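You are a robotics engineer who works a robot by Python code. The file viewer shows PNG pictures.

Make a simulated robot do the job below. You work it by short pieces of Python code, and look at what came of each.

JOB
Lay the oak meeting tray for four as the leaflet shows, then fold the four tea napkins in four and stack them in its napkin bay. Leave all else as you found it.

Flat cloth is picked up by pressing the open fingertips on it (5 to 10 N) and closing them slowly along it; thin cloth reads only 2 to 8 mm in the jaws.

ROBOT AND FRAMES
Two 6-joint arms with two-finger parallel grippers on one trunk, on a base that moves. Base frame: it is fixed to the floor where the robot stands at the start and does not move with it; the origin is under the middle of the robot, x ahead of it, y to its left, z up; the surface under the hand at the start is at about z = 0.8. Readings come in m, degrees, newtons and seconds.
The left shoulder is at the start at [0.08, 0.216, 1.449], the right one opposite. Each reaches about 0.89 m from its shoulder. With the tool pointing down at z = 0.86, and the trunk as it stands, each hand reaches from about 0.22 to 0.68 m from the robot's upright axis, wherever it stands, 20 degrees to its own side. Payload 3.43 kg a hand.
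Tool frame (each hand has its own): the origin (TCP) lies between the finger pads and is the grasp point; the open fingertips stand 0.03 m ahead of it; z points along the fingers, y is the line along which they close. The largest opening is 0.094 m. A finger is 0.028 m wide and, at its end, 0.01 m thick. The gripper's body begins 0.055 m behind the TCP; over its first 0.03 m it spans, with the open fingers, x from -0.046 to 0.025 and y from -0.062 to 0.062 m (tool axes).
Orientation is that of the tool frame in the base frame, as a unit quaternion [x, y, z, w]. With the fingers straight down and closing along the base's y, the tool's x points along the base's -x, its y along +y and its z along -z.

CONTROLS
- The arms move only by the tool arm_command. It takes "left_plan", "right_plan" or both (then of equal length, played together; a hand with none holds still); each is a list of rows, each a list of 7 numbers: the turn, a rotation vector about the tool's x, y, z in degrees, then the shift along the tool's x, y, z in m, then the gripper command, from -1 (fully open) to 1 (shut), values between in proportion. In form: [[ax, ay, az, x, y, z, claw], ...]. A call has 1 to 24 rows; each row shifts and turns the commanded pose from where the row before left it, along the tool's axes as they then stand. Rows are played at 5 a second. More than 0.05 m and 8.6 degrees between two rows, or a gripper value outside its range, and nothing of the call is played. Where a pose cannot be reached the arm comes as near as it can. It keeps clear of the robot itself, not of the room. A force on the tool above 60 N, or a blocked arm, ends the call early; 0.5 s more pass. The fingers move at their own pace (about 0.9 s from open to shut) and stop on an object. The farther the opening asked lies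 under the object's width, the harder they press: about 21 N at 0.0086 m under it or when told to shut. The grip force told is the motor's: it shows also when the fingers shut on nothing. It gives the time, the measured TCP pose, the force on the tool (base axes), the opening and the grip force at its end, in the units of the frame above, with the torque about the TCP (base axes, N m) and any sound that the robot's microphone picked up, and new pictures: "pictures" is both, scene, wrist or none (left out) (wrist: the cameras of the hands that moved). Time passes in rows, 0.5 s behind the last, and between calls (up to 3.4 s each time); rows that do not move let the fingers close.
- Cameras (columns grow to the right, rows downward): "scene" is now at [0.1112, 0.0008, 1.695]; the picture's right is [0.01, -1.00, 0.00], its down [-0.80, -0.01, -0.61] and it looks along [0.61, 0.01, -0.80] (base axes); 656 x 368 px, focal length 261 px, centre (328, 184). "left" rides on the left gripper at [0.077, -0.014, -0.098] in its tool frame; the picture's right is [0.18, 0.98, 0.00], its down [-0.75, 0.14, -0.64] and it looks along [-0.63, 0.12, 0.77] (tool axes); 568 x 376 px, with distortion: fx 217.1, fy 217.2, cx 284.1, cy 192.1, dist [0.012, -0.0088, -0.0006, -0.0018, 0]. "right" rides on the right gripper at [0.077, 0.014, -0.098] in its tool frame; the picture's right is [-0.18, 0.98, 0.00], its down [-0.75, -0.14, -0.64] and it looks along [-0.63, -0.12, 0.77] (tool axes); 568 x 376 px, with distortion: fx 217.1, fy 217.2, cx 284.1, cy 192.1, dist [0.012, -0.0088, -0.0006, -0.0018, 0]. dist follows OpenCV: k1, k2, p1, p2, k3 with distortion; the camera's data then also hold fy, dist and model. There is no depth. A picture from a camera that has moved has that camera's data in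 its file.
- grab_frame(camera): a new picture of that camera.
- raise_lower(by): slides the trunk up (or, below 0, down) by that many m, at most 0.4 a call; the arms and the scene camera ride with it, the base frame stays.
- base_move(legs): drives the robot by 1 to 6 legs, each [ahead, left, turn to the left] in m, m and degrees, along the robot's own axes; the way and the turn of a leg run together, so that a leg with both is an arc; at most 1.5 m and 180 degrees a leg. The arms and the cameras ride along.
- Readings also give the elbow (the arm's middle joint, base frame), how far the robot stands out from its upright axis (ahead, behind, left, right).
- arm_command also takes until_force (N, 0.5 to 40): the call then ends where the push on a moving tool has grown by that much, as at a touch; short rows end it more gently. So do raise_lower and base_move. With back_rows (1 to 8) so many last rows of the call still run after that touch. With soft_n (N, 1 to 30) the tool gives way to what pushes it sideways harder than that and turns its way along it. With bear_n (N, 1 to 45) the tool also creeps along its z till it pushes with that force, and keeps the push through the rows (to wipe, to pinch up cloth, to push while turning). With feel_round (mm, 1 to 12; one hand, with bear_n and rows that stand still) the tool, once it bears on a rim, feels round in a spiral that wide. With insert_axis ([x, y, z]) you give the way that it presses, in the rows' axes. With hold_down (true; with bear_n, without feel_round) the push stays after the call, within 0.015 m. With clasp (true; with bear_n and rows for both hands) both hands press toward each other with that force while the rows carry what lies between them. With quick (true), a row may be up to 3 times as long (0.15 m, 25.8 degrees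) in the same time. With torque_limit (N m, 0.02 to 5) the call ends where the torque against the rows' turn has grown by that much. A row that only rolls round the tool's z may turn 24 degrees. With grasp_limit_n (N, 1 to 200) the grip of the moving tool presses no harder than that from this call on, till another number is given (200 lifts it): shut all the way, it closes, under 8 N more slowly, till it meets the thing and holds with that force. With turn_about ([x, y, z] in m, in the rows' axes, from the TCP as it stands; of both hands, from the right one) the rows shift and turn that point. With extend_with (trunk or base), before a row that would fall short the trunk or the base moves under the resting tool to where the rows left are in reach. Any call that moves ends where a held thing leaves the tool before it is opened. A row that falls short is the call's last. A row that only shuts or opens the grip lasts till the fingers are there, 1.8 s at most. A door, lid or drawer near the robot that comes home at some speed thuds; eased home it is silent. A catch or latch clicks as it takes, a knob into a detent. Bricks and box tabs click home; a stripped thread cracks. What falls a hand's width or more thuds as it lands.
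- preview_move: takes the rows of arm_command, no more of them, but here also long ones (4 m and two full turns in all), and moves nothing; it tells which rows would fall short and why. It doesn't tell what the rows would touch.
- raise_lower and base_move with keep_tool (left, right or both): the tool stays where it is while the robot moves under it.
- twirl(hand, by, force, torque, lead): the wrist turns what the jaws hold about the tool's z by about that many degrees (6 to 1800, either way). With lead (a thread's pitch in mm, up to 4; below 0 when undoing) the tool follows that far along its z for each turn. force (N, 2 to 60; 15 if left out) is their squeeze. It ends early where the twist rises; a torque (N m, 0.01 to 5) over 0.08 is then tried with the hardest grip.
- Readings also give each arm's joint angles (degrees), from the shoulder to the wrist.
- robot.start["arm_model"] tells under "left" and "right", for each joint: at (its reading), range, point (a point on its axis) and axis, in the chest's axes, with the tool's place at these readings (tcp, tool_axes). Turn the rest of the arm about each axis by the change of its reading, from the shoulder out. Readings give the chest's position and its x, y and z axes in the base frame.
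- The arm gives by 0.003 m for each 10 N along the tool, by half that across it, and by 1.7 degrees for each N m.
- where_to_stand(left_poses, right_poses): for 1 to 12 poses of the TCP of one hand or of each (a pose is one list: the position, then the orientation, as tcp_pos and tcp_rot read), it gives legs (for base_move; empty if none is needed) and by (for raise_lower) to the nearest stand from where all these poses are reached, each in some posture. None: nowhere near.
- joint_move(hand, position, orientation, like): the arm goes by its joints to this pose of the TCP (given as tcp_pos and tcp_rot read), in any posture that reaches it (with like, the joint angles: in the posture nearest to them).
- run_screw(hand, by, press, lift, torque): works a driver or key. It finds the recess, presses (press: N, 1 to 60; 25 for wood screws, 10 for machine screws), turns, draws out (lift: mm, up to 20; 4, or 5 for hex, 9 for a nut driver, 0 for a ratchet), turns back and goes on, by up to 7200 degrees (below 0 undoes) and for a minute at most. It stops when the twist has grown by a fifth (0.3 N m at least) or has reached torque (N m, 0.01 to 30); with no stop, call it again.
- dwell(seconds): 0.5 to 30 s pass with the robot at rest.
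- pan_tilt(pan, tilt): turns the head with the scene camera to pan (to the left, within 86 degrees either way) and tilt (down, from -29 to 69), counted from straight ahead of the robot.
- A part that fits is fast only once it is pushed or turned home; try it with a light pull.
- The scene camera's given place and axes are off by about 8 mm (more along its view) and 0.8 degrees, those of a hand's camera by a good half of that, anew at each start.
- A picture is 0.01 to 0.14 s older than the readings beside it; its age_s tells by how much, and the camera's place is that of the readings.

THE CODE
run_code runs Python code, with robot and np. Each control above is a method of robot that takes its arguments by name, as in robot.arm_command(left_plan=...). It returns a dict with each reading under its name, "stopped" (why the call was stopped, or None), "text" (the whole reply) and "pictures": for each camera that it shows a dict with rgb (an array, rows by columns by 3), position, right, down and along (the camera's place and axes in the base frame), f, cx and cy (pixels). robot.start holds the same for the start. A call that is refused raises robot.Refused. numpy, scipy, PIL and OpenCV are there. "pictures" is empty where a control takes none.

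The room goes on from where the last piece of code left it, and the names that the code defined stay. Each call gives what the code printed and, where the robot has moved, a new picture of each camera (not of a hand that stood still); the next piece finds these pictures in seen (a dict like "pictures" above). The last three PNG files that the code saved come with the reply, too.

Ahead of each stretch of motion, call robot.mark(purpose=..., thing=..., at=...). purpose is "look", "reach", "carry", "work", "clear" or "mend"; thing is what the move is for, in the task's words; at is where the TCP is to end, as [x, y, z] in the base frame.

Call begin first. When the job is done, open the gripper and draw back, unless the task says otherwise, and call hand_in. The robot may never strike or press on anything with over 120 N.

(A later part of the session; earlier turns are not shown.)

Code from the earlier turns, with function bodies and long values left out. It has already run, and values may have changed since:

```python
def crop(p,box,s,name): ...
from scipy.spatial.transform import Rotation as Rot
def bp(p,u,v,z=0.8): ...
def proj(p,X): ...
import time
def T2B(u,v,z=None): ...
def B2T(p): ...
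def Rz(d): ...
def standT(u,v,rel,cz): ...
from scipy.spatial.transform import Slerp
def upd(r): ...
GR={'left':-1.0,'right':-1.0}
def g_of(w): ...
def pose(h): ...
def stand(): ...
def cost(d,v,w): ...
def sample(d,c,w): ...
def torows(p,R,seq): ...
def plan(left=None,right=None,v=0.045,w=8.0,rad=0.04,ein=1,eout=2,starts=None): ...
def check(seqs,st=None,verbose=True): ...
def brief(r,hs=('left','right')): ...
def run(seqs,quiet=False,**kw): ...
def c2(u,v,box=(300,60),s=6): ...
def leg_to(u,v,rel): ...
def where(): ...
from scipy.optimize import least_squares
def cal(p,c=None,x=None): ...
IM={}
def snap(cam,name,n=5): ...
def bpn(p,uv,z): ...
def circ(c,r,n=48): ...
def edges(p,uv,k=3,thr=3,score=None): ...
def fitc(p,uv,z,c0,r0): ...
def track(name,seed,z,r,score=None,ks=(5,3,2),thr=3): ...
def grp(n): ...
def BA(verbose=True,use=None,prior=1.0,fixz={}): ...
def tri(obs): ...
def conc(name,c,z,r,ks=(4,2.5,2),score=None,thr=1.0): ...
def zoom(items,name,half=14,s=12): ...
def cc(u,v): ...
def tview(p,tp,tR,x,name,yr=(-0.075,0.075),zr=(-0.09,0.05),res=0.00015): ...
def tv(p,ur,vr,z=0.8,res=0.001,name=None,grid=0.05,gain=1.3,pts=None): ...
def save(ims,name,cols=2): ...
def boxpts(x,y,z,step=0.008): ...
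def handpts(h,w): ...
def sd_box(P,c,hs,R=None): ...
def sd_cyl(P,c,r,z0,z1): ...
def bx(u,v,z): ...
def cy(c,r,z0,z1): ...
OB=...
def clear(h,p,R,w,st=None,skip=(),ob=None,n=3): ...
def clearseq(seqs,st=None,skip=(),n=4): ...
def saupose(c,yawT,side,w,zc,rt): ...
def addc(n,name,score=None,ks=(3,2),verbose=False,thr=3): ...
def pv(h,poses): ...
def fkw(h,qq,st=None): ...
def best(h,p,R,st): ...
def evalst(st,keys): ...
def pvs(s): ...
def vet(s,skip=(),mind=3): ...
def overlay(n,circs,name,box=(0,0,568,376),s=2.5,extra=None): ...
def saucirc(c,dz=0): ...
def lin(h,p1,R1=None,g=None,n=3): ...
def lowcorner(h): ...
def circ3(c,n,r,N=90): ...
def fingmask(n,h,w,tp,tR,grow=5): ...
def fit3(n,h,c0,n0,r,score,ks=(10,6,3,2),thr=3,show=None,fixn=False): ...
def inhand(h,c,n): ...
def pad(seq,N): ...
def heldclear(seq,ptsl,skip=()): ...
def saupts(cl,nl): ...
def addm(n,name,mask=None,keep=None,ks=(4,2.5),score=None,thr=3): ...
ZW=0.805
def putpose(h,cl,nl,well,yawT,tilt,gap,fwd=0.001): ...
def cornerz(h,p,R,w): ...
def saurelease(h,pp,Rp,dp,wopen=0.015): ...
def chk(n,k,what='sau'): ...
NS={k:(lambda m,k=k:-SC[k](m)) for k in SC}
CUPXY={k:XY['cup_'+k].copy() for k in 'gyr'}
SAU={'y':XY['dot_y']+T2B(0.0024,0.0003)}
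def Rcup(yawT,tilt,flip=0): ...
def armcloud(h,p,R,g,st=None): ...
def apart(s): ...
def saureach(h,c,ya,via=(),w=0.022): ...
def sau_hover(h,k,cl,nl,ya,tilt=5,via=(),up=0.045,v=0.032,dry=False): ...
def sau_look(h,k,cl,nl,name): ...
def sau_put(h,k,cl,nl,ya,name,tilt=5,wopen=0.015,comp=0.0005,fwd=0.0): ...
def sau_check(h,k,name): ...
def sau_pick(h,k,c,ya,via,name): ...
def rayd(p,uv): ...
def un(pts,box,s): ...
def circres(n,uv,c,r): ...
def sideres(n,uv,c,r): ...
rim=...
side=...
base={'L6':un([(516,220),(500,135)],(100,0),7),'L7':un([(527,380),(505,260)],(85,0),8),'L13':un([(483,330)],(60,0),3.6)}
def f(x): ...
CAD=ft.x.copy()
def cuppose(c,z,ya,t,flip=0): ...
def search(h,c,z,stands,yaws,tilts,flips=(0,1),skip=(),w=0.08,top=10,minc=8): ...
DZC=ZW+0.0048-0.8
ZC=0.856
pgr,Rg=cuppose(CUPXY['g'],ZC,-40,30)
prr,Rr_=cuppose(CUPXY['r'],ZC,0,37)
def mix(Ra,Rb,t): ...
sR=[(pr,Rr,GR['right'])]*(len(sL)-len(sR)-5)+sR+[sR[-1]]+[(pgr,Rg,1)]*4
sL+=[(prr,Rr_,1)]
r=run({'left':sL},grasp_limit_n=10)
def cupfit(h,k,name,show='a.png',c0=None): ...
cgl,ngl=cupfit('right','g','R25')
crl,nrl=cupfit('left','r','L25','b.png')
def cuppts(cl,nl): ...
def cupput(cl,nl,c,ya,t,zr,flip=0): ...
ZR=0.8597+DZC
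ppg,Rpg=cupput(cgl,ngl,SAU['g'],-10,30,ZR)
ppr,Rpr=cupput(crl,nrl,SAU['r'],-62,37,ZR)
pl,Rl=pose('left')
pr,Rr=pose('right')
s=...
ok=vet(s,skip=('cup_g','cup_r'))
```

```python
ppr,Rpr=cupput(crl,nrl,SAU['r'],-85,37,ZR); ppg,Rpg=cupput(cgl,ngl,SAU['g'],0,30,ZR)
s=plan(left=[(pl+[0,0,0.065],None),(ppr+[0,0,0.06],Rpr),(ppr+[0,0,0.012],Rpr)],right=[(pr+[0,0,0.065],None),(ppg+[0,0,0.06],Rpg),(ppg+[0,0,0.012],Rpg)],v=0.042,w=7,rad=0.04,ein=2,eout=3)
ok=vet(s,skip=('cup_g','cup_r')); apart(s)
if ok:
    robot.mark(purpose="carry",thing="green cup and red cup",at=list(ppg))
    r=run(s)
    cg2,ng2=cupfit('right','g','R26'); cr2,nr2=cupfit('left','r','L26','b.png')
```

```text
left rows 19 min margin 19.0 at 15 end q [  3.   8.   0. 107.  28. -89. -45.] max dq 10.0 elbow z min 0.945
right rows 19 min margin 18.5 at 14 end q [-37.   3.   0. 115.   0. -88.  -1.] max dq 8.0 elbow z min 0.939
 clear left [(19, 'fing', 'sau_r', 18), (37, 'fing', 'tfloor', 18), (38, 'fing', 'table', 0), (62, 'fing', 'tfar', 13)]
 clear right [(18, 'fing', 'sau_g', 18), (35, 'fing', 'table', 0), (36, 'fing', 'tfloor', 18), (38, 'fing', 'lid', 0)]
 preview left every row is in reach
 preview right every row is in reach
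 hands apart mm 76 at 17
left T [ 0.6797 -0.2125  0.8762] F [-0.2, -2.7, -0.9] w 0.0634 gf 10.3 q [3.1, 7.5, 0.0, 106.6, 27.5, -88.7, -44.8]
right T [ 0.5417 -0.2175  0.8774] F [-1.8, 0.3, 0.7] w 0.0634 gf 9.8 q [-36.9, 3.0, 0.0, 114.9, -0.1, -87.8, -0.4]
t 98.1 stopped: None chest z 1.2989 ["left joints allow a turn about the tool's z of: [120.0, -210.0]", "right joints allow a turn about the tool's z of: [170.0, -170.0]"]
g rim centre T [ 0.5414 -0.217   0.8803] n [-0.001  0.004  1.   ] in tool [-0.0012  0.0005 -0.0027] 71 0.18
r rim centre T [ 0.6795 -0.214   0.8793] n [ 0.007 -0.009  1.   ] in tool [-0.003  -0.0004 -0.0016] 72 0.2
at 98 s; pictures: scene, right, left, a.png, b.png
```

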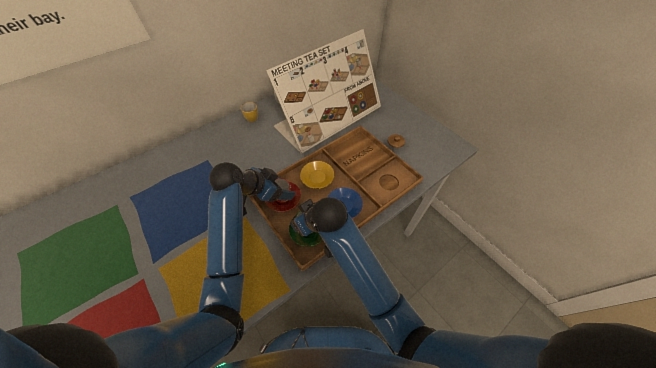

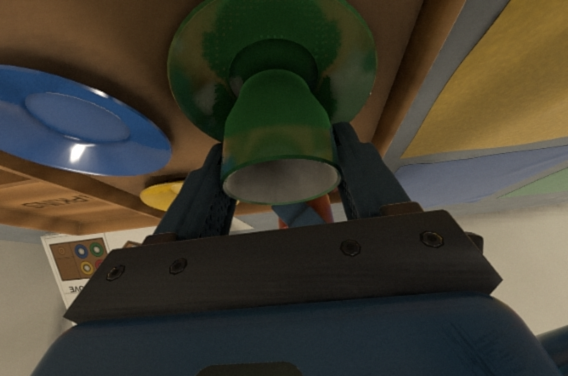

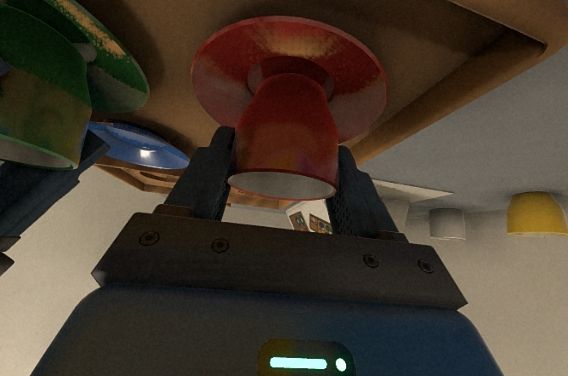

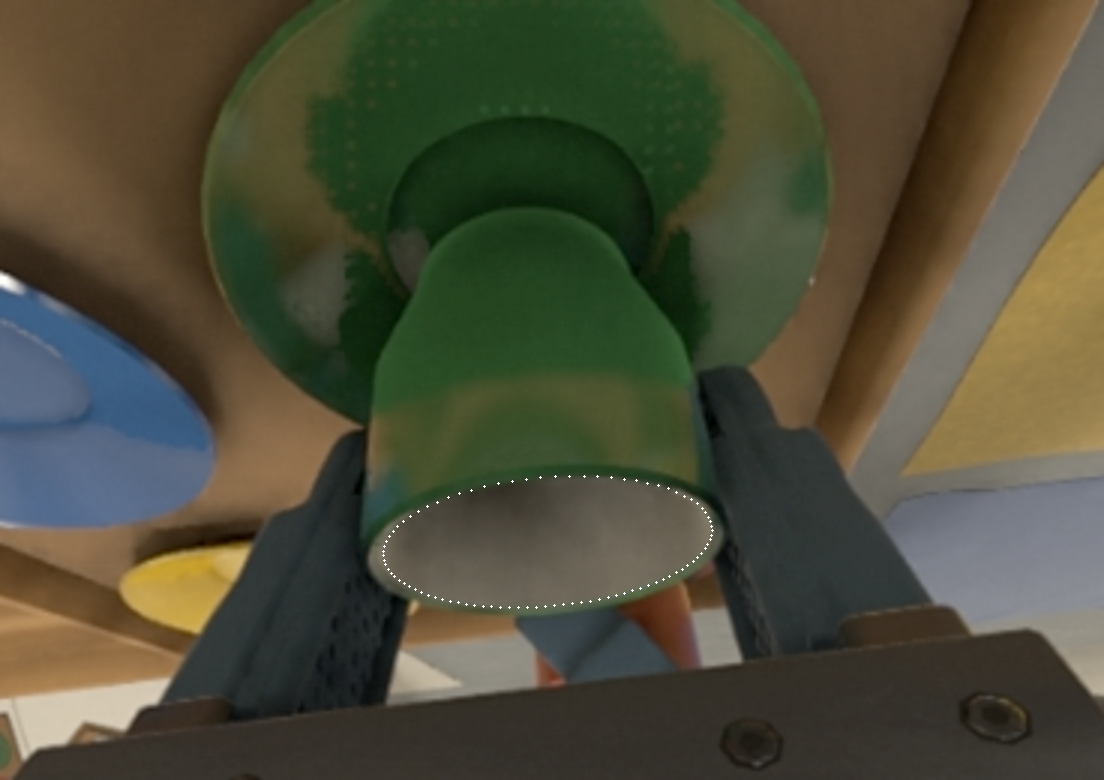

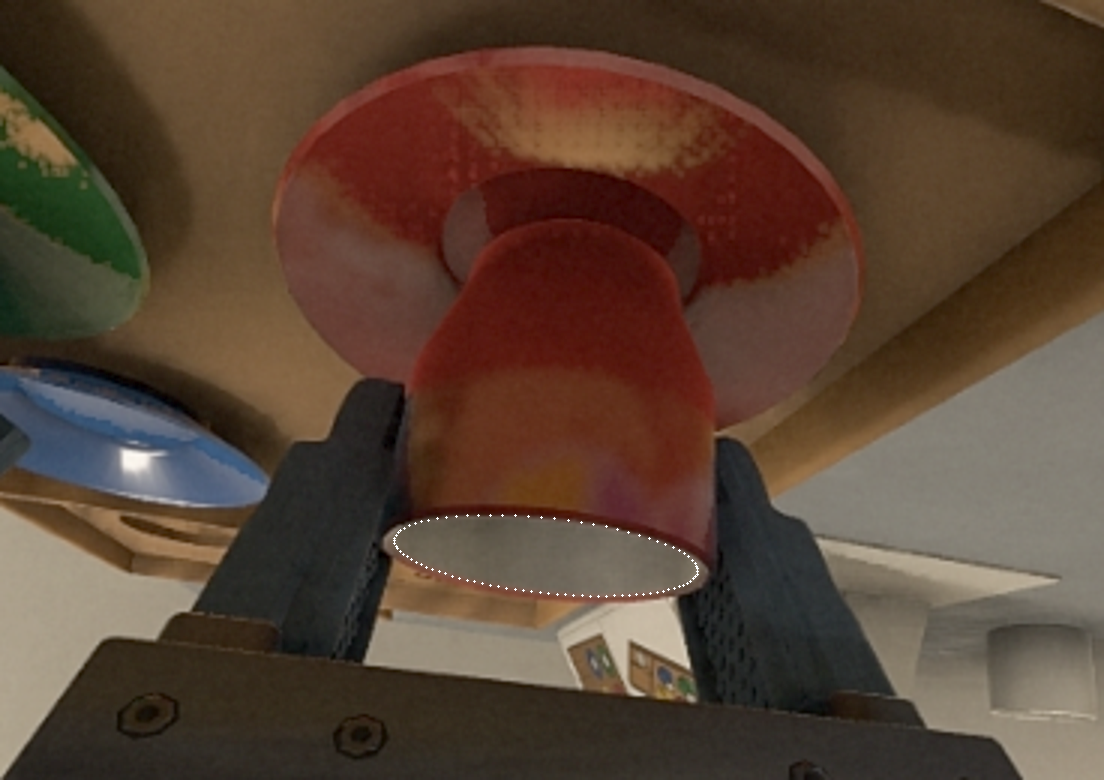

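```python
def saufine(name,h,k,vmax):
    p=cal(IM[name]); a=np.r_[SAU[k],0.0584]
    for kk in (6,3):
        uv=edges(p,proj(p,circ([a[0],a[1],ZW+0.0216],a[2],120)),kk,1.5); uv=uv[uv[:,1]<vmax]; a,e=fitc(p,uv,ZW+0.0216,a,a[2])
    print(k,((B2T(a)[:2]-B2T(SAU[k]))*1000).round(1),a[2].round(4),len(uv),np.median(e).round(4)); return a[:2]
cg_=saufine('R26','right','g',115); cr_=saufine('L26','left','r',120)
ppg,Rpg=cupput(cg2,ng2,cg_,0,30,ZR-0.001); ppr,Rpr=cupput(cr2,nr2,cr_,-85,37,ZR-0.001)
def descend(h,pp,Rp,ts=(0.35,0.65,0.87,1.0,1.0)):
    p0=pose(h)[0]; return [(np.r_[p0[:2]+(pp-p0)[:2]*min(1,t*1.6),p0[2]+(pp-p0)[2]*t],Rp,GR[h]) for t in ts]
robot.mark(purpose="carry",thing="green cup and red cup",at=list(ppg))
r=run({'left':descend('left',ppr,Rpr),'right':descend('right',ppg,Rpg)})
```

```text
g [-2.4  0.1] 0.0577 50 0.0001
r [-2.  -0.5] 0.058 69 0.0002
left T [ 0.678  -0.2144  0.8684] F [0.5, -2.5, 5.0] w 0.0634 gf 10.0 q [2.8, 7.2, 0.0, 105.3, 27.6, -87.3, -45.7]
right T [ 0.5369 -0.2161  0.8682] F [0.0, -0.4, 3.8] w 0.0634 gf 9.8 q [-36.6, 1.8, 0.0, 114.4, 0.8, -86.1, -0.9]
t 99.3 stopped: None chest z 1.2991 ["left joints allow a turn about the tool's z of: [120.0, -210.0]", "right joints allow a turn about the tool's z of: [170.0, -170.0]"]
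at 99 s; pictures: scene, right, left
```

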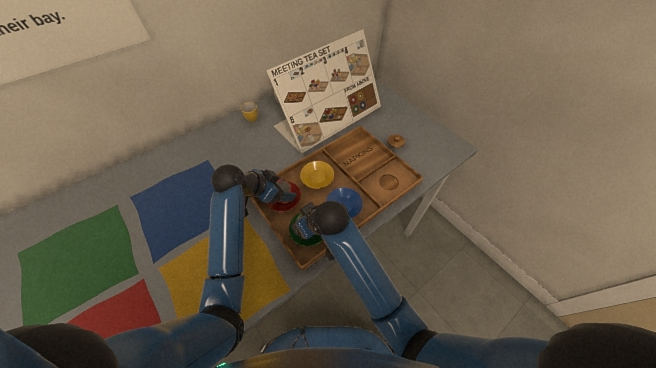

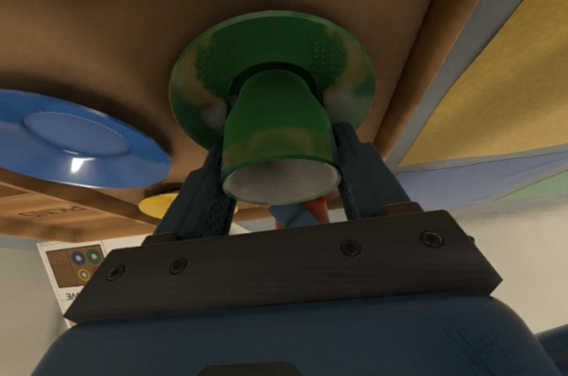

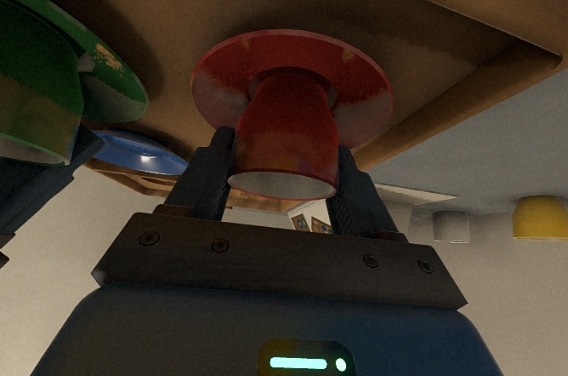

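```python
ZR=0.8706
OB['cup_g']=cy(B2T(cg_),0.032,0.81,0.872); OB['cup_r']=cy(B2T(cr_),0.032,0.81,0.872); SAU['g']=cg_; SAU['r']=cr_
def bestopt(h,c,z,st,yaws,tilts,flips,skip,w=0.08,lift=0.05,minc=8):
    o=[]
    for ya in yaws:
      for t in tilts:
        for fl in flips:
            p,R=cuppose(c,z,ya,t,fl); m=min(best(h,p,R,st)[1],best(h,p+[0,0,lift],R,st)[1])
            if m<0: continue
            c_=min(clear(h,p,R,w,st,skip=skip,n=1)[0],clear(h,p+[0,0,lift],R,w,st,skip=skip,n=1)[0])
            if c_[0]>=minc: o.append((round(m),c_,ya,t,fl))
    return sorted(o,key=lambda a:-min(a[0],20)-min(a[1][0],20))
t0=time.time()
for stt in [(0.26,v,rel) for v in (-0.15,-0.22,-0.3) for rel in (-45,-55,-65)]:
    st=standT(*stt,1.299)
    a=bestopt('left',CUPXY['y'],ZC,st,(-70,-55,-40),(30,40),(0,),('cup_y',))
    b=bestopt('left',SAU['y'],0.868,st,(-130,-110,-90,-70,-50,-30),(30,40),(0,),('sau_y',))
    c=[bestopt('left',CAD,0.852,standT(*stt,cz),(-80,-70,-60),(50,58),(1,),('cup_y','caddy'),lift=0.03)[:1] for cz in (1.2,1.25,1.299)]
    print(stt,'\n  ypick',a[:2],'\n  yput',b[:2],'\n  cad',c)
print(time.time()-t0)
```

```text
(0.26, -0.15, -45) 
  ypick [(23, (24, 'fing', 'table'), -70, 40, 0), (29, (23, 'fing', 'table'), -55, 30, 0)] 
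  yput [(14, (26, 'fing', 'tfloor'), -30, 30, 0), (14, (27, 'fing', 'tfloor'), -30, 40, 0)] 
  cad [[], [], []]
(0.26, -0.15, -55) 
  ypick [(30, (23, 'fing', 'table'), -70, 30, 0), (33, (24, 'fing', 'table'), -70, 40, 0)] 
  yput [(10, (21, 'body', 'cup_r'), -90, 30, 0), (9, (26, 'fing', 'tfloor'), -30, 30, 0)] 
  cad [[(25, (8, 'fing', 'wall'), -60, 50, 1)], [], []]
(0.26, -0.15, -65) 
  ypick [(26, (23, 'fing', 'table'), -70, 30, 0), (31, (24, 'fing', 'table'), -70, 40, 0)] 
  yput [(3, (26, 'fing', 'tfloor'), -30, 30, 0), (3, (27, 'fing', 'tfloor'), -30, 40, 0)] 
  cad [[(27, (9, 'fing', 'wall'), -70, 50, 1)], [(14, (9, 'fing', 'wall'), -70, 50, 1)], []]
(0.26, -0.22, -45) 
  ypick [(27, (23, 'fing', 'table'), -70, 30, 0), (29, (24, 'fing', 'table'), -70, 40, 0)] 
  yput [(7, (21, 'body', 'cup_r'), -90, 30, 0), (6, (23, 'body', 'cup_r'), -70, 30, 0)] 
  cad [[(14, (9, 'fing', 'wall'), -70, 58, 1)], [], []]
(0.26, -0.22, -55) 
  ypick [(26, (23, 'fing', 'table'), -70, 30, 0), (30, (24, 'fing', 'table'), -70, 40, 0)] 
  yput [(1, (26, 'fing', 'tfloor'), -30, 30, 0), (1, (27, 'fing', 'tfloor'), -30, 40, 0)] 
  cad [[(28, (9, 'fing', 'wall'), -70, 50, 1)], [(16, (9, 'fing', 'wall'), -70, 50, 1)], []]
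(0.26, -0.22, -65) 
  ypick [(22, (23, 'fing', 'table'), -70, 30, 0), (27, (24, 'fing', 'table'), -70, 40, 0)] 
  yput [] 
  cad [[(24, (11, 'fing', 'wall'), -80, 50, 1)], [(26, (9, 'fing', 'wall'), -70, 58, 1)], [(7, (9, 'fing', 'wall'), -70, 58, 1)]]
(0.26, -0.3, -45) 
  ypick [(25, (23, 'fing', 'table'), -70, 30, 0), (29, (24, 'fing', 'table'), -70, 40, 0)] 
  yput [] 
  cad [[(27, (9, 'fing', 'wall'), -70, 58, 1)], [(13, (9, 'fing', 'wall'), -70, 58, 1)], []]
(0.26, -0.3, -55) 
  ypick [(22, (23, 'fing', 'table'), -70, 30, 0), (25, (24, 'fing', 'table'), -70, 40, 0)] 
  yput [] 
  cad [[(23, (11, 'fing', 'wall'), -80, 58, 1)], [(26, (9, 'fing', 'wall'), -70, 58, 1)], [(8, (9, 'fing', 'wall'), -70, 58, 1)]]
(0.26, -0.3, -65) 
  ypick [(23, (24, 'fing', 'table'), -70, 40, 0), (23, (23, 'fing', 'table'), -55, 30, 0)] 
  yput [] 
  cad [[(28, (11, 'fing', 'wall'), -80, 58, 1)], [(15, (10, 'fore', 'leaflet'), -80, 58, 1)], []]
1.9737904071807861
at 99 s; pictures: none, as the robot has not moved
```

```python
pl,Rl=pose('left'); pr,Rr=pose('right')
stB=standT(0.25,-0.16,-56,1.299)
def rel2w(a,l,z,st=None):
    st=st or stand(); return np.r_[np.array(st[:2])+Rz(st[2])[:2,:2]@np.array([a,l]),z]
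pw=T2B(0.90,-0.20,0.97); Rw=Rcup(-60,35)
op={'left':[(pl,Rl,g_of(0.086))],'right':[(pr,Rr,g_of(0.086))]}
s=plan(left=[(pl-0.06*Rl[:,2]+[0,0,0.015],None),(pw,Rw)],right=[(pr-0.06*Rr[:,2]+[0,0,0.015],None),(rel2w(0.43,-0.2,1.02),Rcup(-37.5,35))],starts={h:op[h][0] for h in op},v=0.04,ein=2)
s={h:op[h]+s[h] for h in s}; ok=vet(s); apart(s)
for t in np.linspace(0,1,5):
    st=tuple(np.array(stand())*(1-t)+np.array(stB)*t); print(round(best('left',pw,Rw,st)[1]),clear('left',pw,Rw,0.086,st,n=1))
if ok:
    robot.mark(purpose="clear",thing="green cup and red cup",at=list(pw))
    r=run(s)
```

```text
left rows 12 min margin 16.3 at 4 end q [ 13.  36.   0.  80.  19. -87. -31.] max dq 6.0 elbow z min 0.945
right rows 12 min margin -1.7 at 11 end q [  -4.   -0.    0.  149.   -2. -113.    2.] max dq 6.0 elbow z min 0.936
 clear left [(9, 'fing', 'sau_r', 0), (11, 'fing', 'cup_r', 0), (27, 'fing', 'tfloor', 0), (29, 'fing', 'sau_g', 0)]
 clear right [(8, 'fing', 'sau_g', 0), (11, 'fing', 'cup_g', 0), (23, 'fing', 'tleft', 0), (26, 'fing', 'tfloor', 0)]
 preview left every row is in reach
 preview right right hand would fall short: row 11 (row 11: joint 3 at its end (1 is at the shoulder); short by 0.024 m and 4.0 degrees; the last pose is in reach with the trunk moved by 0.05 m; with extend_with the robot looks for a place from which the rows are in reach)
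 hands apart mm 66 at 0
28 [(118, 'fing', 'leaflet')]
21 [(118, 'fing', 'leaflet')]
15 [(116, 'upper', 'table')]
10 [(87, 'upper', 'tleft')]
5 [(59, 'upper', 'cup_g')]
at 99 s; pictures: scene
```

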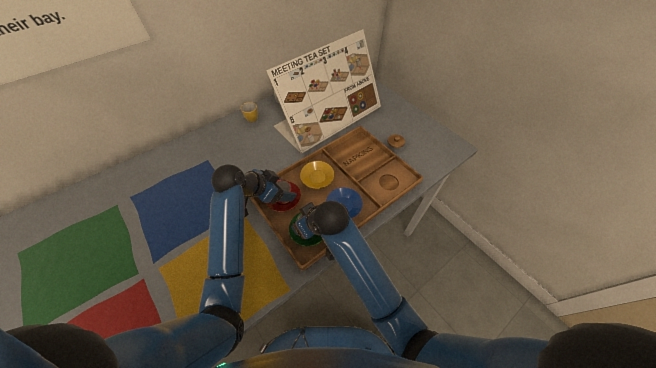

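```python
pw=T2B(0.93,-0.20,0.955); Rw=Rcup(-60,38)
s=plan(left=[(pl-0.06*Rl[:,2]+[0,0,0.015],None),(pw,Rw)],right=[(pr-0.06*Rr[:,2]+[0,0,0.015],None),(rel2w(0.49,-0.2,1.01),Rcup(-37.5,48))],starts={h:op[h][0] for h in op},v=0.04,ein=2)
s={h:op[h]+s[h] for h in s}; ok=vet(s)
print(best('left',pw,Rw,stB)[:2])
if ok:
    robot.mark(purpose="clear",thing="green cup and red cup",at=list(pw))
    r=run(s)
    S27=snap('scene','S27',4); crop(S27,(240,140,400,270),7,'a.png')
    L27=snap('left','L27',4); crop(L27,(100,0,568,240),3,'b.png')
```

```text
left rows 12 min margin 16.7 at 3 end q [ 15.  39.   0.  72.  22. -79. -35.] max dq 7.0 elbow z min 0.945
right rows 12 min margin 6.0 at 10 end q [ -3.  -3.   0. 141.  -3. -90.   2.] max dq 6.0 elbow z min 0.935
 clear left [(9, 'fing', 'sau_r', 0), (11, 'fing', 'cup_r', 0), (27, 'fing', 'tfloor', 0), (29, 'fing', 'sau_g', 0)]
 clear right [(8, 'fing', 'sau_g', 0), (11, 'fing', 'cup_g', 0), (23, 'fing', 'tleft', 0), (26, 'fing', 'tfloor', 0)]
 preview left every row is in reach
 preview right every row is in reach
(array([  58.15549315,   13.02972305,    0.        ,  113.98113018,
         34.15632875, -104.16609535,  -46.73671688]), np.float64(10.833904652924787))
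left T [ 0.9313 -0.1989  0.9517] F [-0.4, -2.3, 0.7] w 0.0855 gf 0.0 q [14.8, 38.6, 0.0, 71.6, 22.7, -79.2, -35.3]
right T [ 0.4189 -0.4506  1.0078] F [-0.3, 3.7, -1.3] w 0.0855 gf 0.1 q [-3.1, -3.0, 0.0, 140.9, -2.2, -90.2, 1.9]
t 103.4 stopped: None chest z 1.2989 ["left joints allow a turn about the tool's z of: [130.0, -200.0]", "right joints allow a turn about the tool's z of: [170.0, -170.0]"]
at 103 s; pictures: scene, right, left, a.png, b.png
```

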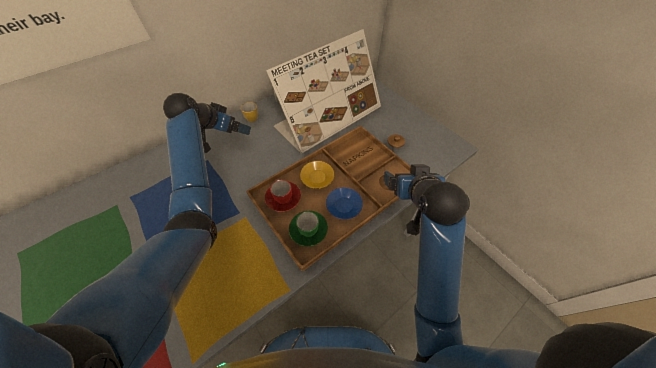

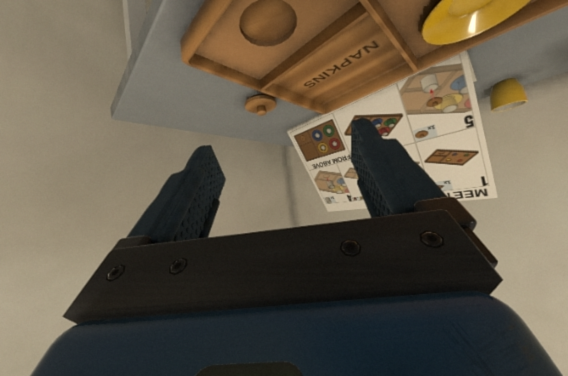

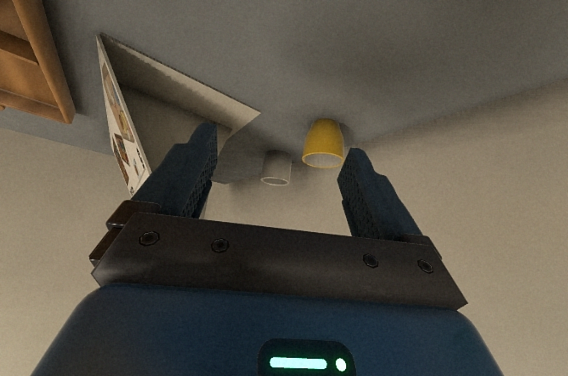

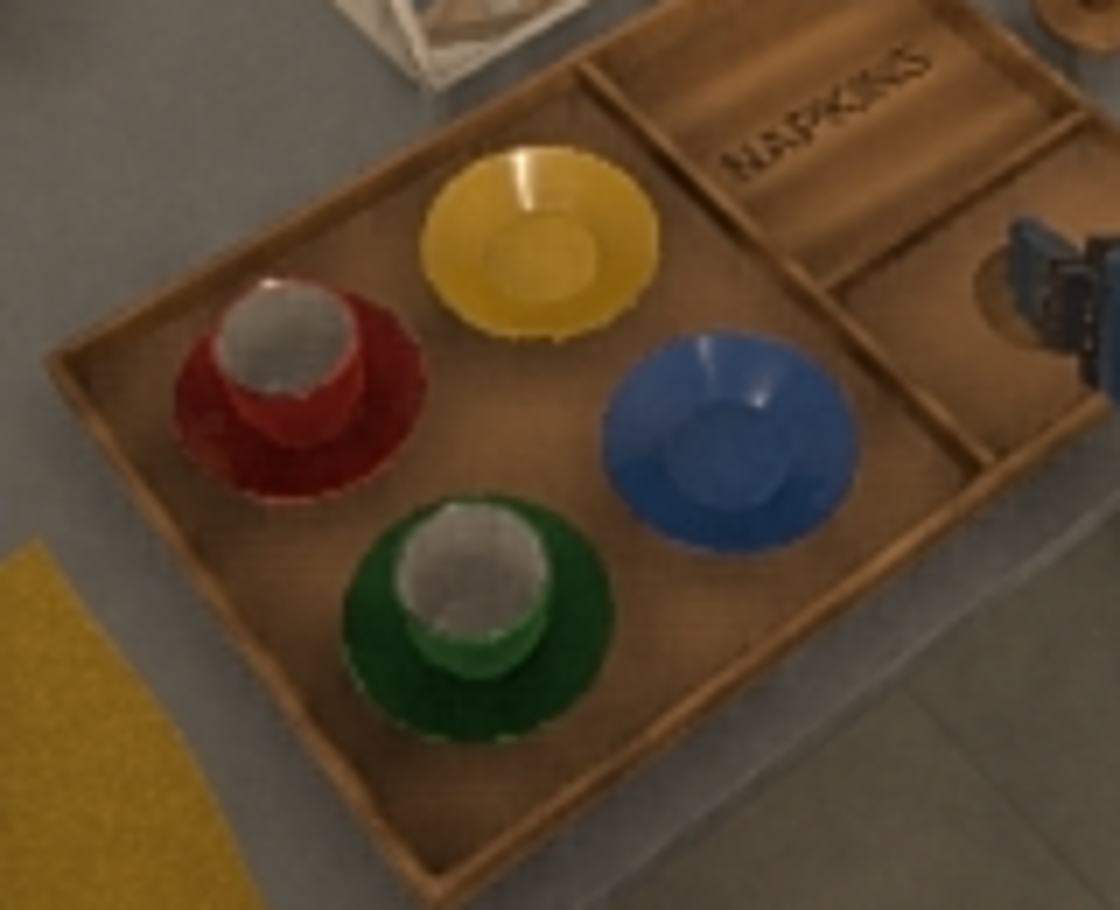

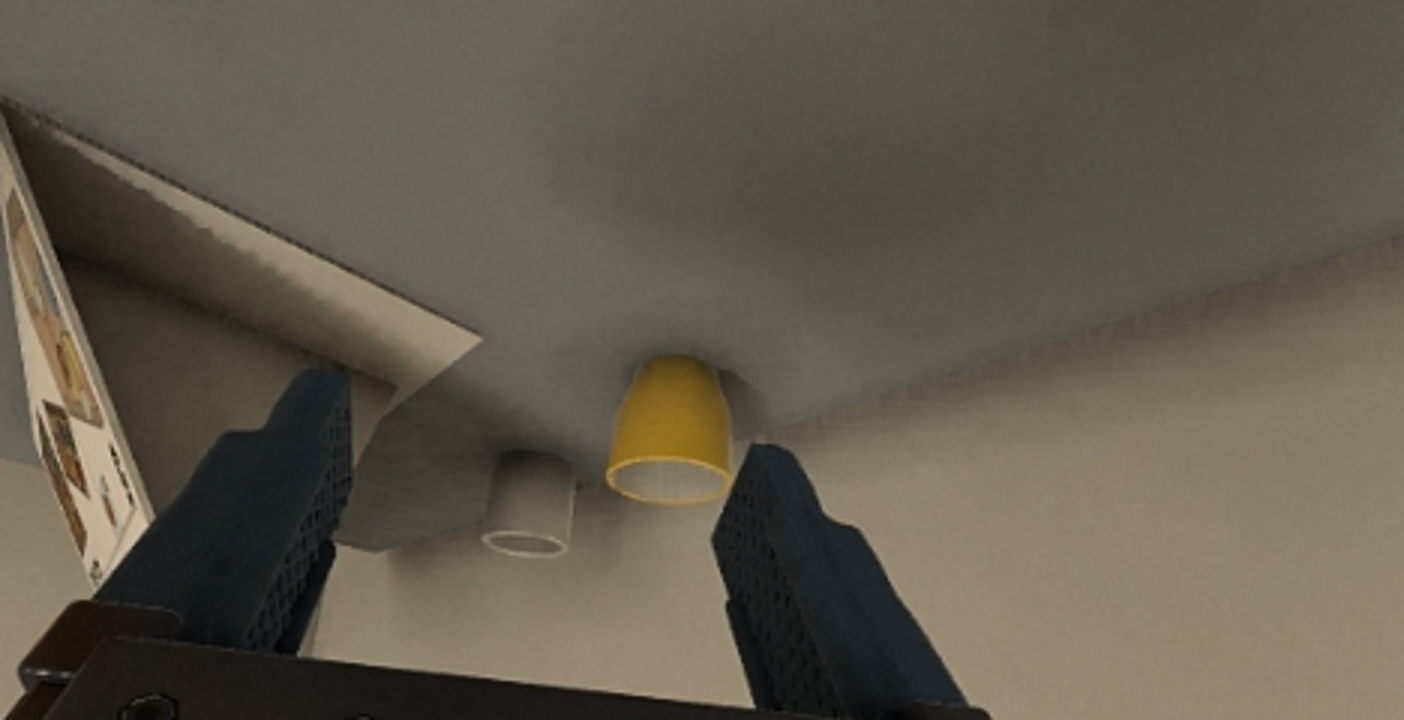

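```python
robot.mark(purpose="reach",thing="yellow cup",at=list(np.r_[CUPXY['y'],ZC]))
lg=leg_to(0.25,-0.16,-56); print(lg)
r=upd(robot.base_move(legs=[lg],keep_tool='left')); brief(r); where()
pyy,Ry_=cuppose(CUPXY['y'],ZC,-70,35)
s=plan(left=[(pyy-0.10*Ry_[:,2],Ry_),(pyy-0.07*Ry_[:,2],Ry_)],v=0.035); ok=vet(s)
```

```text
[0.18406995042695176, -0.04171276862500727, -18.5]
left T [ 0.9329 -0.207   0.9515] F [0.3, -1.6, -0.4] w 0.0855 gf 0.1 q [57.6, 13.2, 0.0, 113.1, 34.1, -103.3, -46.2]
right T [ 0.3543 -0.6766  1.0075] F [0.8, 0.0, 0.0] w 0.0855 gf 0.0 q [-3.3, -3.0, 0.0, 140.9, -2.4, -90.1, 1.9]
t 108.0 stopped: None chest z 1.2989 []
robot T [ 0.25 -0.16] rel -56.5 chest [0.291, -0.055, 1.2989] out [0.52, 0.4, 0.61, 0.37]
left rows 7 min margin 12.4 at 0 end q [ 50.  38.   0.  67.  31. -88. -60.] max dq 10.0 elbow z min 0.96
 clear left [(31, 'fing', 'cup_y', 6), (53, 'fing', 'wall', 6), (66, 'body', 'wall', 6), (70, 'upper', 'cup_r', 1)]
 preview left every row is in reach
at 108 s; pictures: scene, right, left
```

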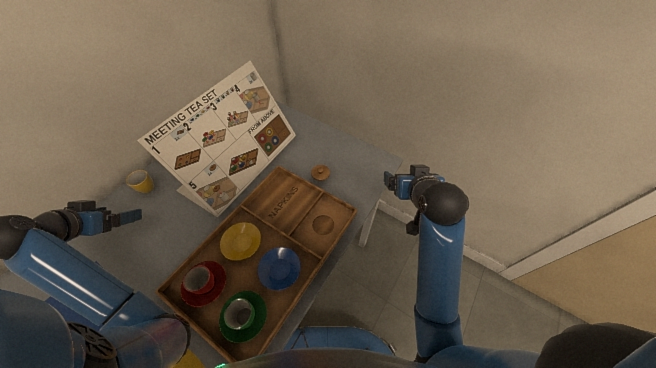

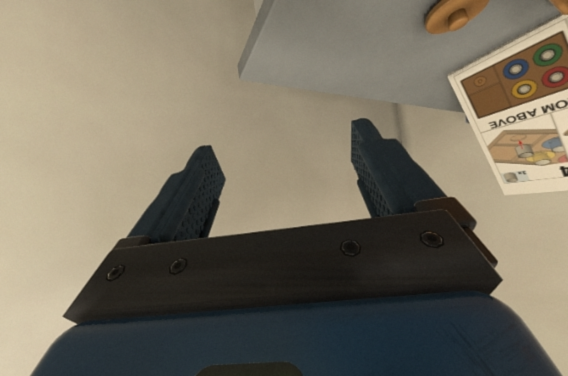

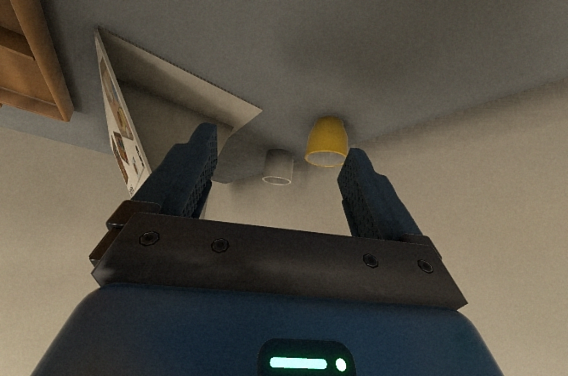

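```python
R28=snap('right','R28',5); crop(R28,(400,60,540,180),8,'c.png')
robot.mark(purpose="reach",thing="yellow cup",at=list(pyy))
r=run(s)
L28=snap('left','L28',6); crop(L28,(130,40,430,240),5,'b.png')
```

```text
left T [ 1.0771 -0.2822  0.9139] F [-0.8, -1.4, -0.8] w 0.0855 gf 0.0 q [49.6, 37.8, 0.0, 67.3, 31.0, -88.1, -59.7]
t 109.9 stopped: None chest z 1.2989 ["left joints allow a turn about the tool's z of: [110.0, -230.0]"]
at 110 s; pictures: scene, left, c.png, b.png
```

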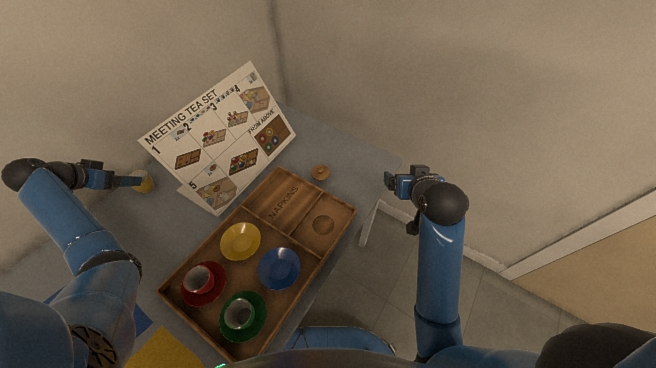

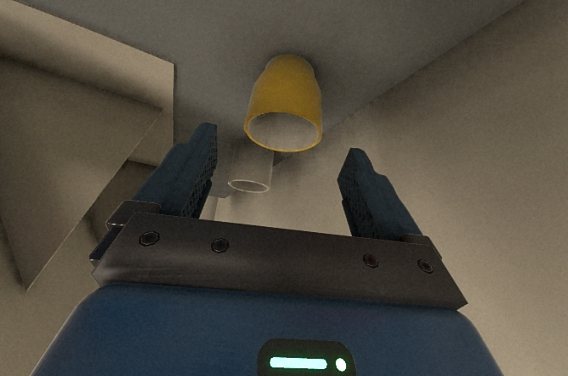

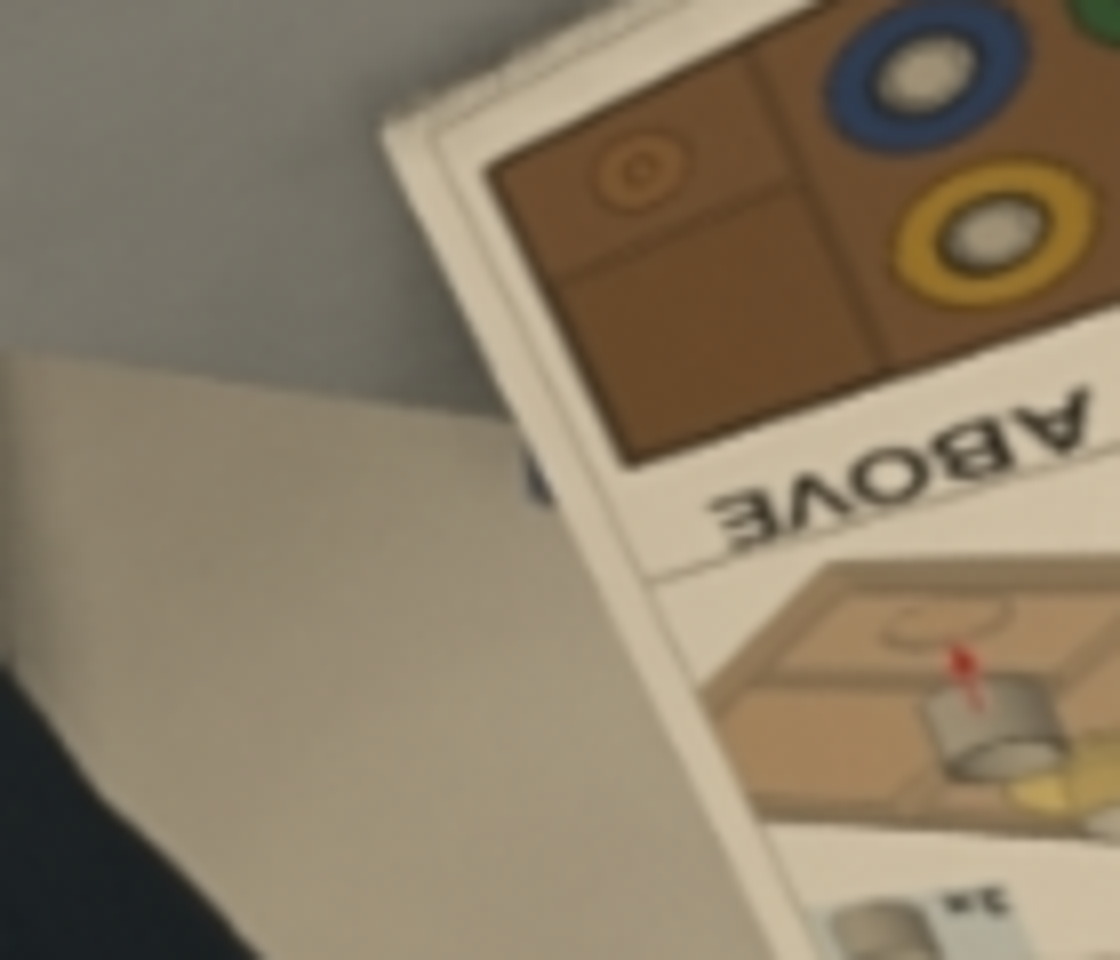

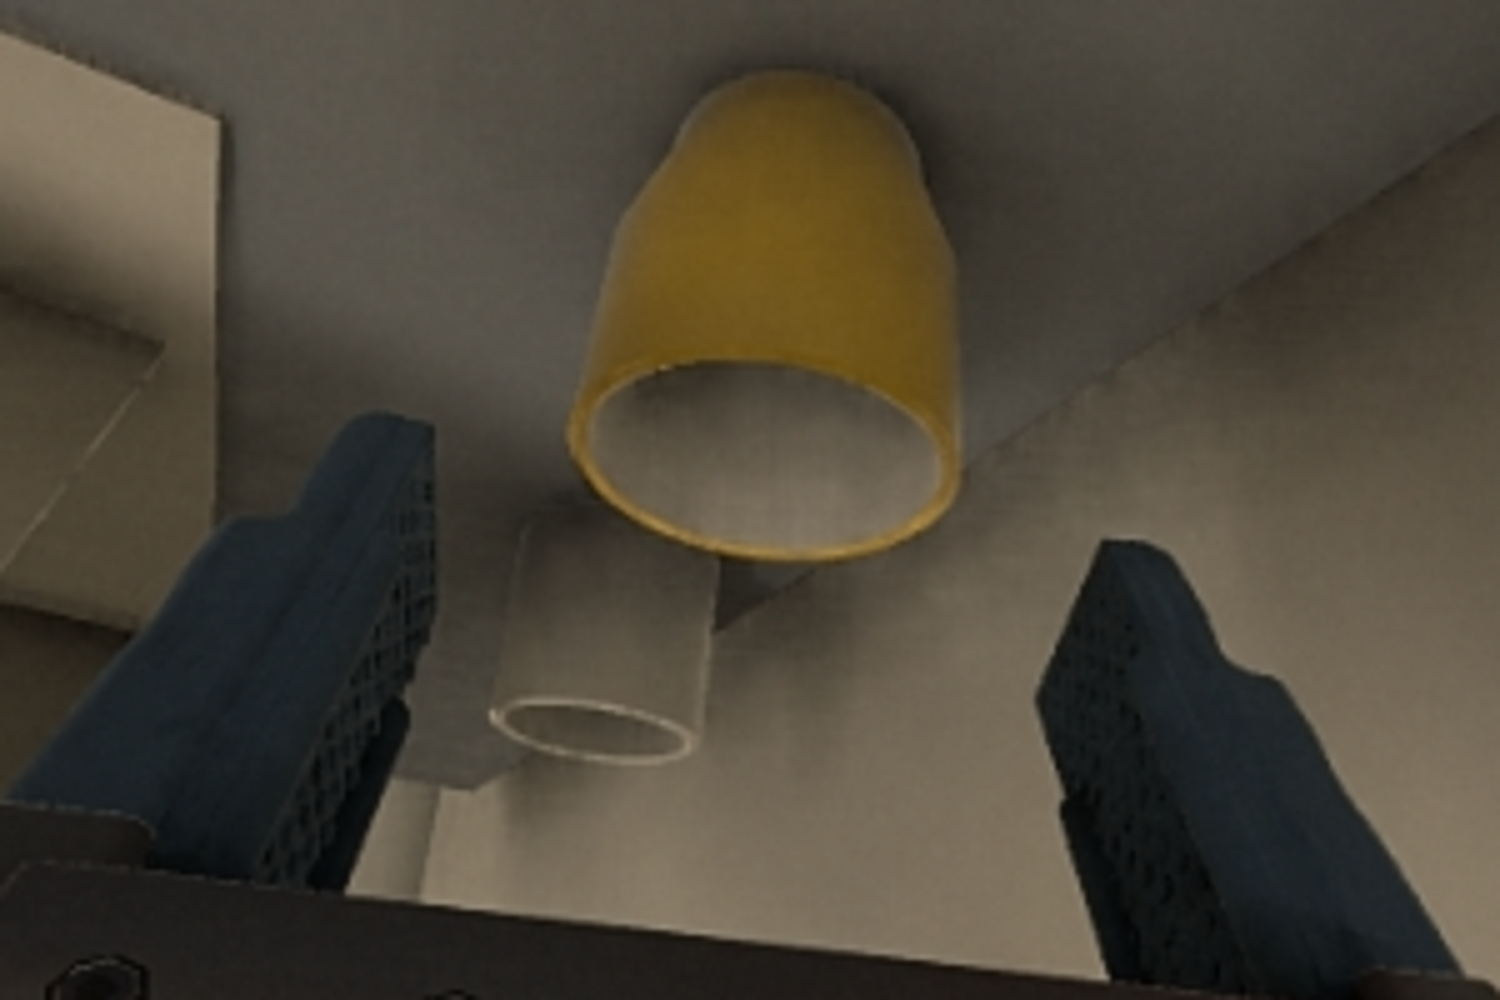

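```python
print('blue cup edge',[B2T(bp(cal(R28),400+531/8-.5,60+497/8-.5,z)).round(3) for z in (0.855,0.859,0.863)],B2T(cal(R28)['position']))
c,n,N,e=fit3('L28','left',np.r_[CUPXY['y'],0.859],[0,0,1],0.0288,NS['y'],ks=(6,3,2),thr=1.5,fixn=True,show='a.png'); print(B2T(c),B2T(CUPXY['y']),N,e)
rim['L28']=un([(490,716),(697,745),(575,698),(620,767),(530,752),(660,715)],(130,40),5); side['L28']=un([(521,550),(503,650),(717,580),(706,690)],(130,40),5)
rim['L27']=un([(482,538),(569,548),(525,530),(530,558)],(100,0),3); side['L27']=un([(492,480),(574,490)],(100,0),3); base['L27']=un([(530,450)],(100,0),3)
def f(x):
    o=[]
    for n in rim:
        o+=[circres(n,rim[n],x[:3],x[3]),sideres(n,side[n],x[:3],x[3])]
        if n in base: o+=[circres(n,base[n],np.r_[x[:2],0.8],x[3])*0.5]
    return np.concatenate(o)
ft=least_squares(f,CAD,loss='soft_l1',diff_step=1e-4); print('caddy',B2T(ft.x[:3]).round(4),ft.x[3].round(4),np.abs(ft.fun).mean().round(2)); CAD=ft.x.copy()
print('wall foot',[B2T(bp(cal(L28),130+u/5,40+v/5,0.8)).round(3) for u,v in ((1490,118),(1100,378),(475,790))])
pyy,Ry_=cuppose(c,ZC,-70,35)
sL=plan(left=[(pyy,Ry_,g_of(0.08))],v=0.02)['left']; sL+=[(pyy,Ry_,1)]
clearseq({'left':sL},skip=('cup_y',))
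r=run({'left':sL},grasp_limit_n=10)
```

```text
blue cup edge [array([ 1.064, -0.874,  0.855]), array([ 1.046, -0.867,  0.859]), array([ 1.028, -0.86 ,  0.863])] [ 0.30240186 -0.57103678  1.0198388 ]
[ 1.09133887 -0.3210357   0.85880269] [ 1.09131622 -0.3204845 ] 120 0.16
caddy [ 1.1216 -0.4858  0.8621] 0.0316 0.34
wall foot [array([ 1.176, -0.249,  0.8  ]), array([ 1.177, -0.332,  0.8  ]), array([ 1.178, -0.905,  0.8  ])]
 clear left [(23, 'fing', 'table', 5), (39, 'fing', 'lfoot', 5), (42, 'fing', 'wall', 5), (52, 'body', 'wall', 5)]
left T [ 1.0918 -0.3214  0.856 ] F [-1.2, -3.2, -0.8] w 0.0651 gf 10.3 q [45.9, 41.6, 0.0, 50.0, 30.6, -74.2, -63.3]
t 113.0 stopped: None chest z 1.2989 ["left joints allow a turn about the tool's z of: [100.0, -230.0]"]
at 113 s; pictures: scene, left, a.png
```

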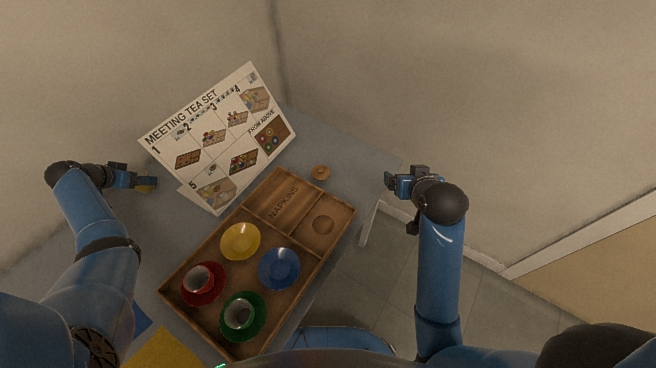

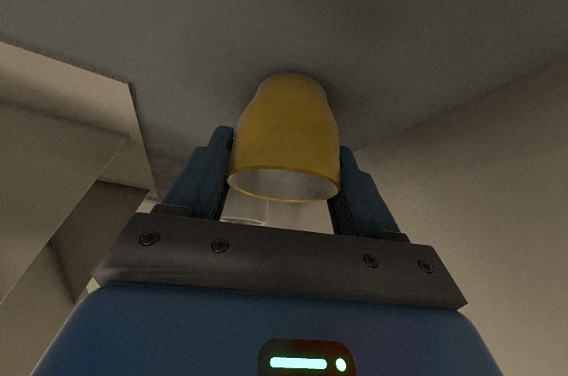

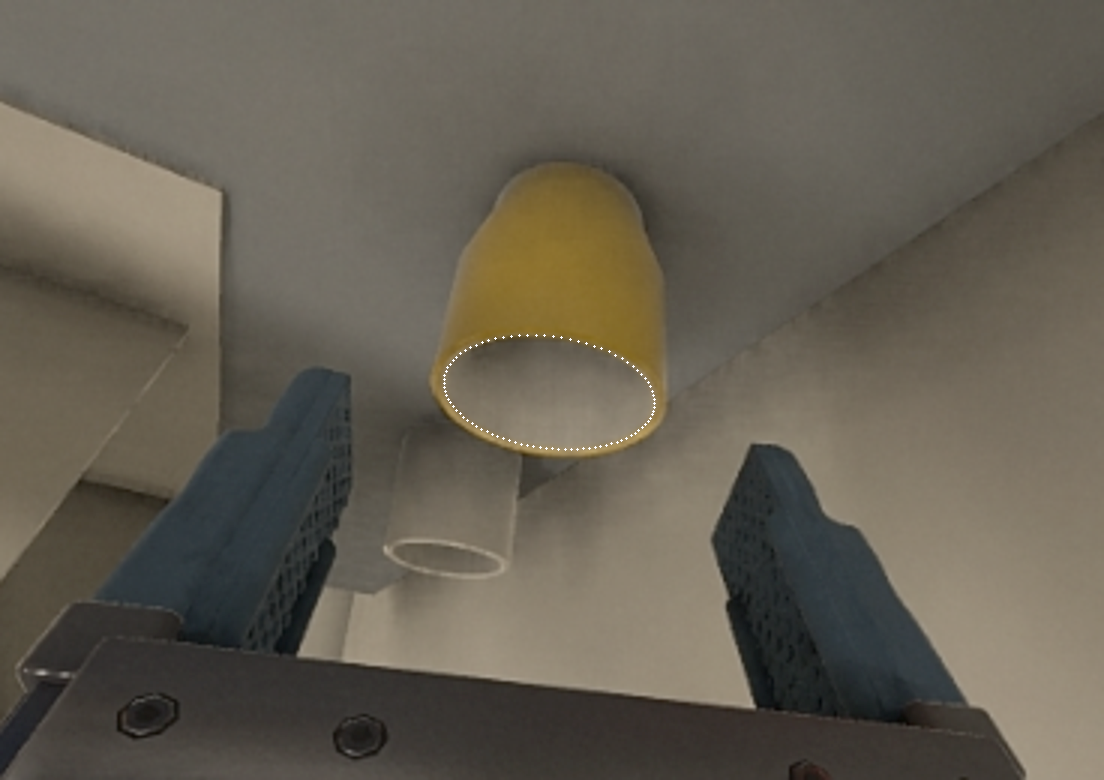

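```python
OB['cup_b']=cy((1.055,-0.837),0.036,0.8,0.86); OB['caddy']=cy(B2T(CAD[:2]),0.032,0.8,0.863); OB['wall']=bx((1.185,1.5),(-2,2),(0,3))
cyl_,nyl=cupfit('left','y','L29')
pl,Rl=pose('left')
for ya in (-120,-105,-90,-50,-40,-30,-20):
    pp,Rp=cupput(cyl_,nyl,SAU['y'],ya,35,ZR)
    s=plan(left=[(pl+T2B(0,0.01,0.055),None),(T2B(0.82,-0.275,0.925),mix(Rl,Rp,0.6)),(pp+[0,0,0.055],Rp),(pp+[0,0,0.012],Rp),(pp,Rp)],v=0.04,rad=0.05)
    print(ya,end=' '); check(s); clearseq(s,skip=('cup_y','sau_y',('fing','table'),('fing','tfloor')))
```

```text
y rim centre T [ 1.0914 -0.3207  0.8595] n [ 0.003 -0.008  1.   ] in tool [-0.0014 -0.0001 -0.0033] 74 0.14
-120 left rows 15 min margin -4.5 at 10 end q [  27.   -6.    0.  121.   38. -111.  -76.] max dq 11.0 elbow z min 0.935
 clear left [(16, 'body', 'cup_r', 14), (33, 'upper', 'cup_g', 10), (43, 'fore', 'cup_g', 10), (46, 'upper', 'tleft', 11)]
-105 left rows 15 min margin 1.1 at 9 end q [  27.  -11.    0.  125.   35. -102.  -64.] max dq 11.0 elbow z min 0.935
 clear left [(9, 'body', 'cup_r', 14), (37, 'upper', 'cup_g', 8), (47, 'body', 'wall', 0), (47, 'fore', 'cup_g', 8)]
-90 left rows 15 min margin 4.3 at 14 end q [ 24. -15.   0. 129.  29. -93. -51.] max dq 12.0 elbow z min 0.935
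 clear left [(9, 'body', 'cup_r', 14), (37, 'upper', 'cup_g', 8), (47, 'body', 'wall', 0), (47, 'fore', 'cup_g', 8)]
-50 left rows 15 min margin 4.1 at 9 end q [  6. -22.   0. 134.  -0. -77.   0.] max dq 14.0 elbow z min 0.935
 clear left [(33, 'body', 'cup_g', 14), (36, 'upper', 'cup_g', 6), (46, 'body', 'cup_r', 14), (46, 'body', 'leaflet', 4)]
-40 left rows 15 min margin 3.3 at 9 end q [  1. -21.   0. 134.  -9. -79.  15.] max dq 14.0 elbow z min 0.935
 clear left [(34, 'body', 'cup_g', 14), (35, 'upper', 'cup_g', 6), (44, 'body', 'leaflet', 4), (45, 'fore', 'cup_g', 6)]
-30 left rows 15 min margin 4.7 at 9 end q [ -4. -20.   0. 133. -17. -82.  28.] max dq 15.0 elbow z min 0.935
 clear left [(34, 'upper', 'cup_g', 6), (43, 'body', 'cup_g', 14), (43, 'body', 'leaflet', 4), (44, 'fore', 'cup_g', 6)]
-20 left rows 15 min margin 6.3 at 8 end q [ -8. -18.   0. 131. -24. -87.  40.] max dq 15.0 elbow z min 0.935
 clear left [(33, 'upper', 'cup_g', 6), (41, 'body', 'leaflet', 4), (43, 'fore', 'cup_g', 6), (47, 'body', 'wall', 0)]
at 113 s; pictures: a.png
```

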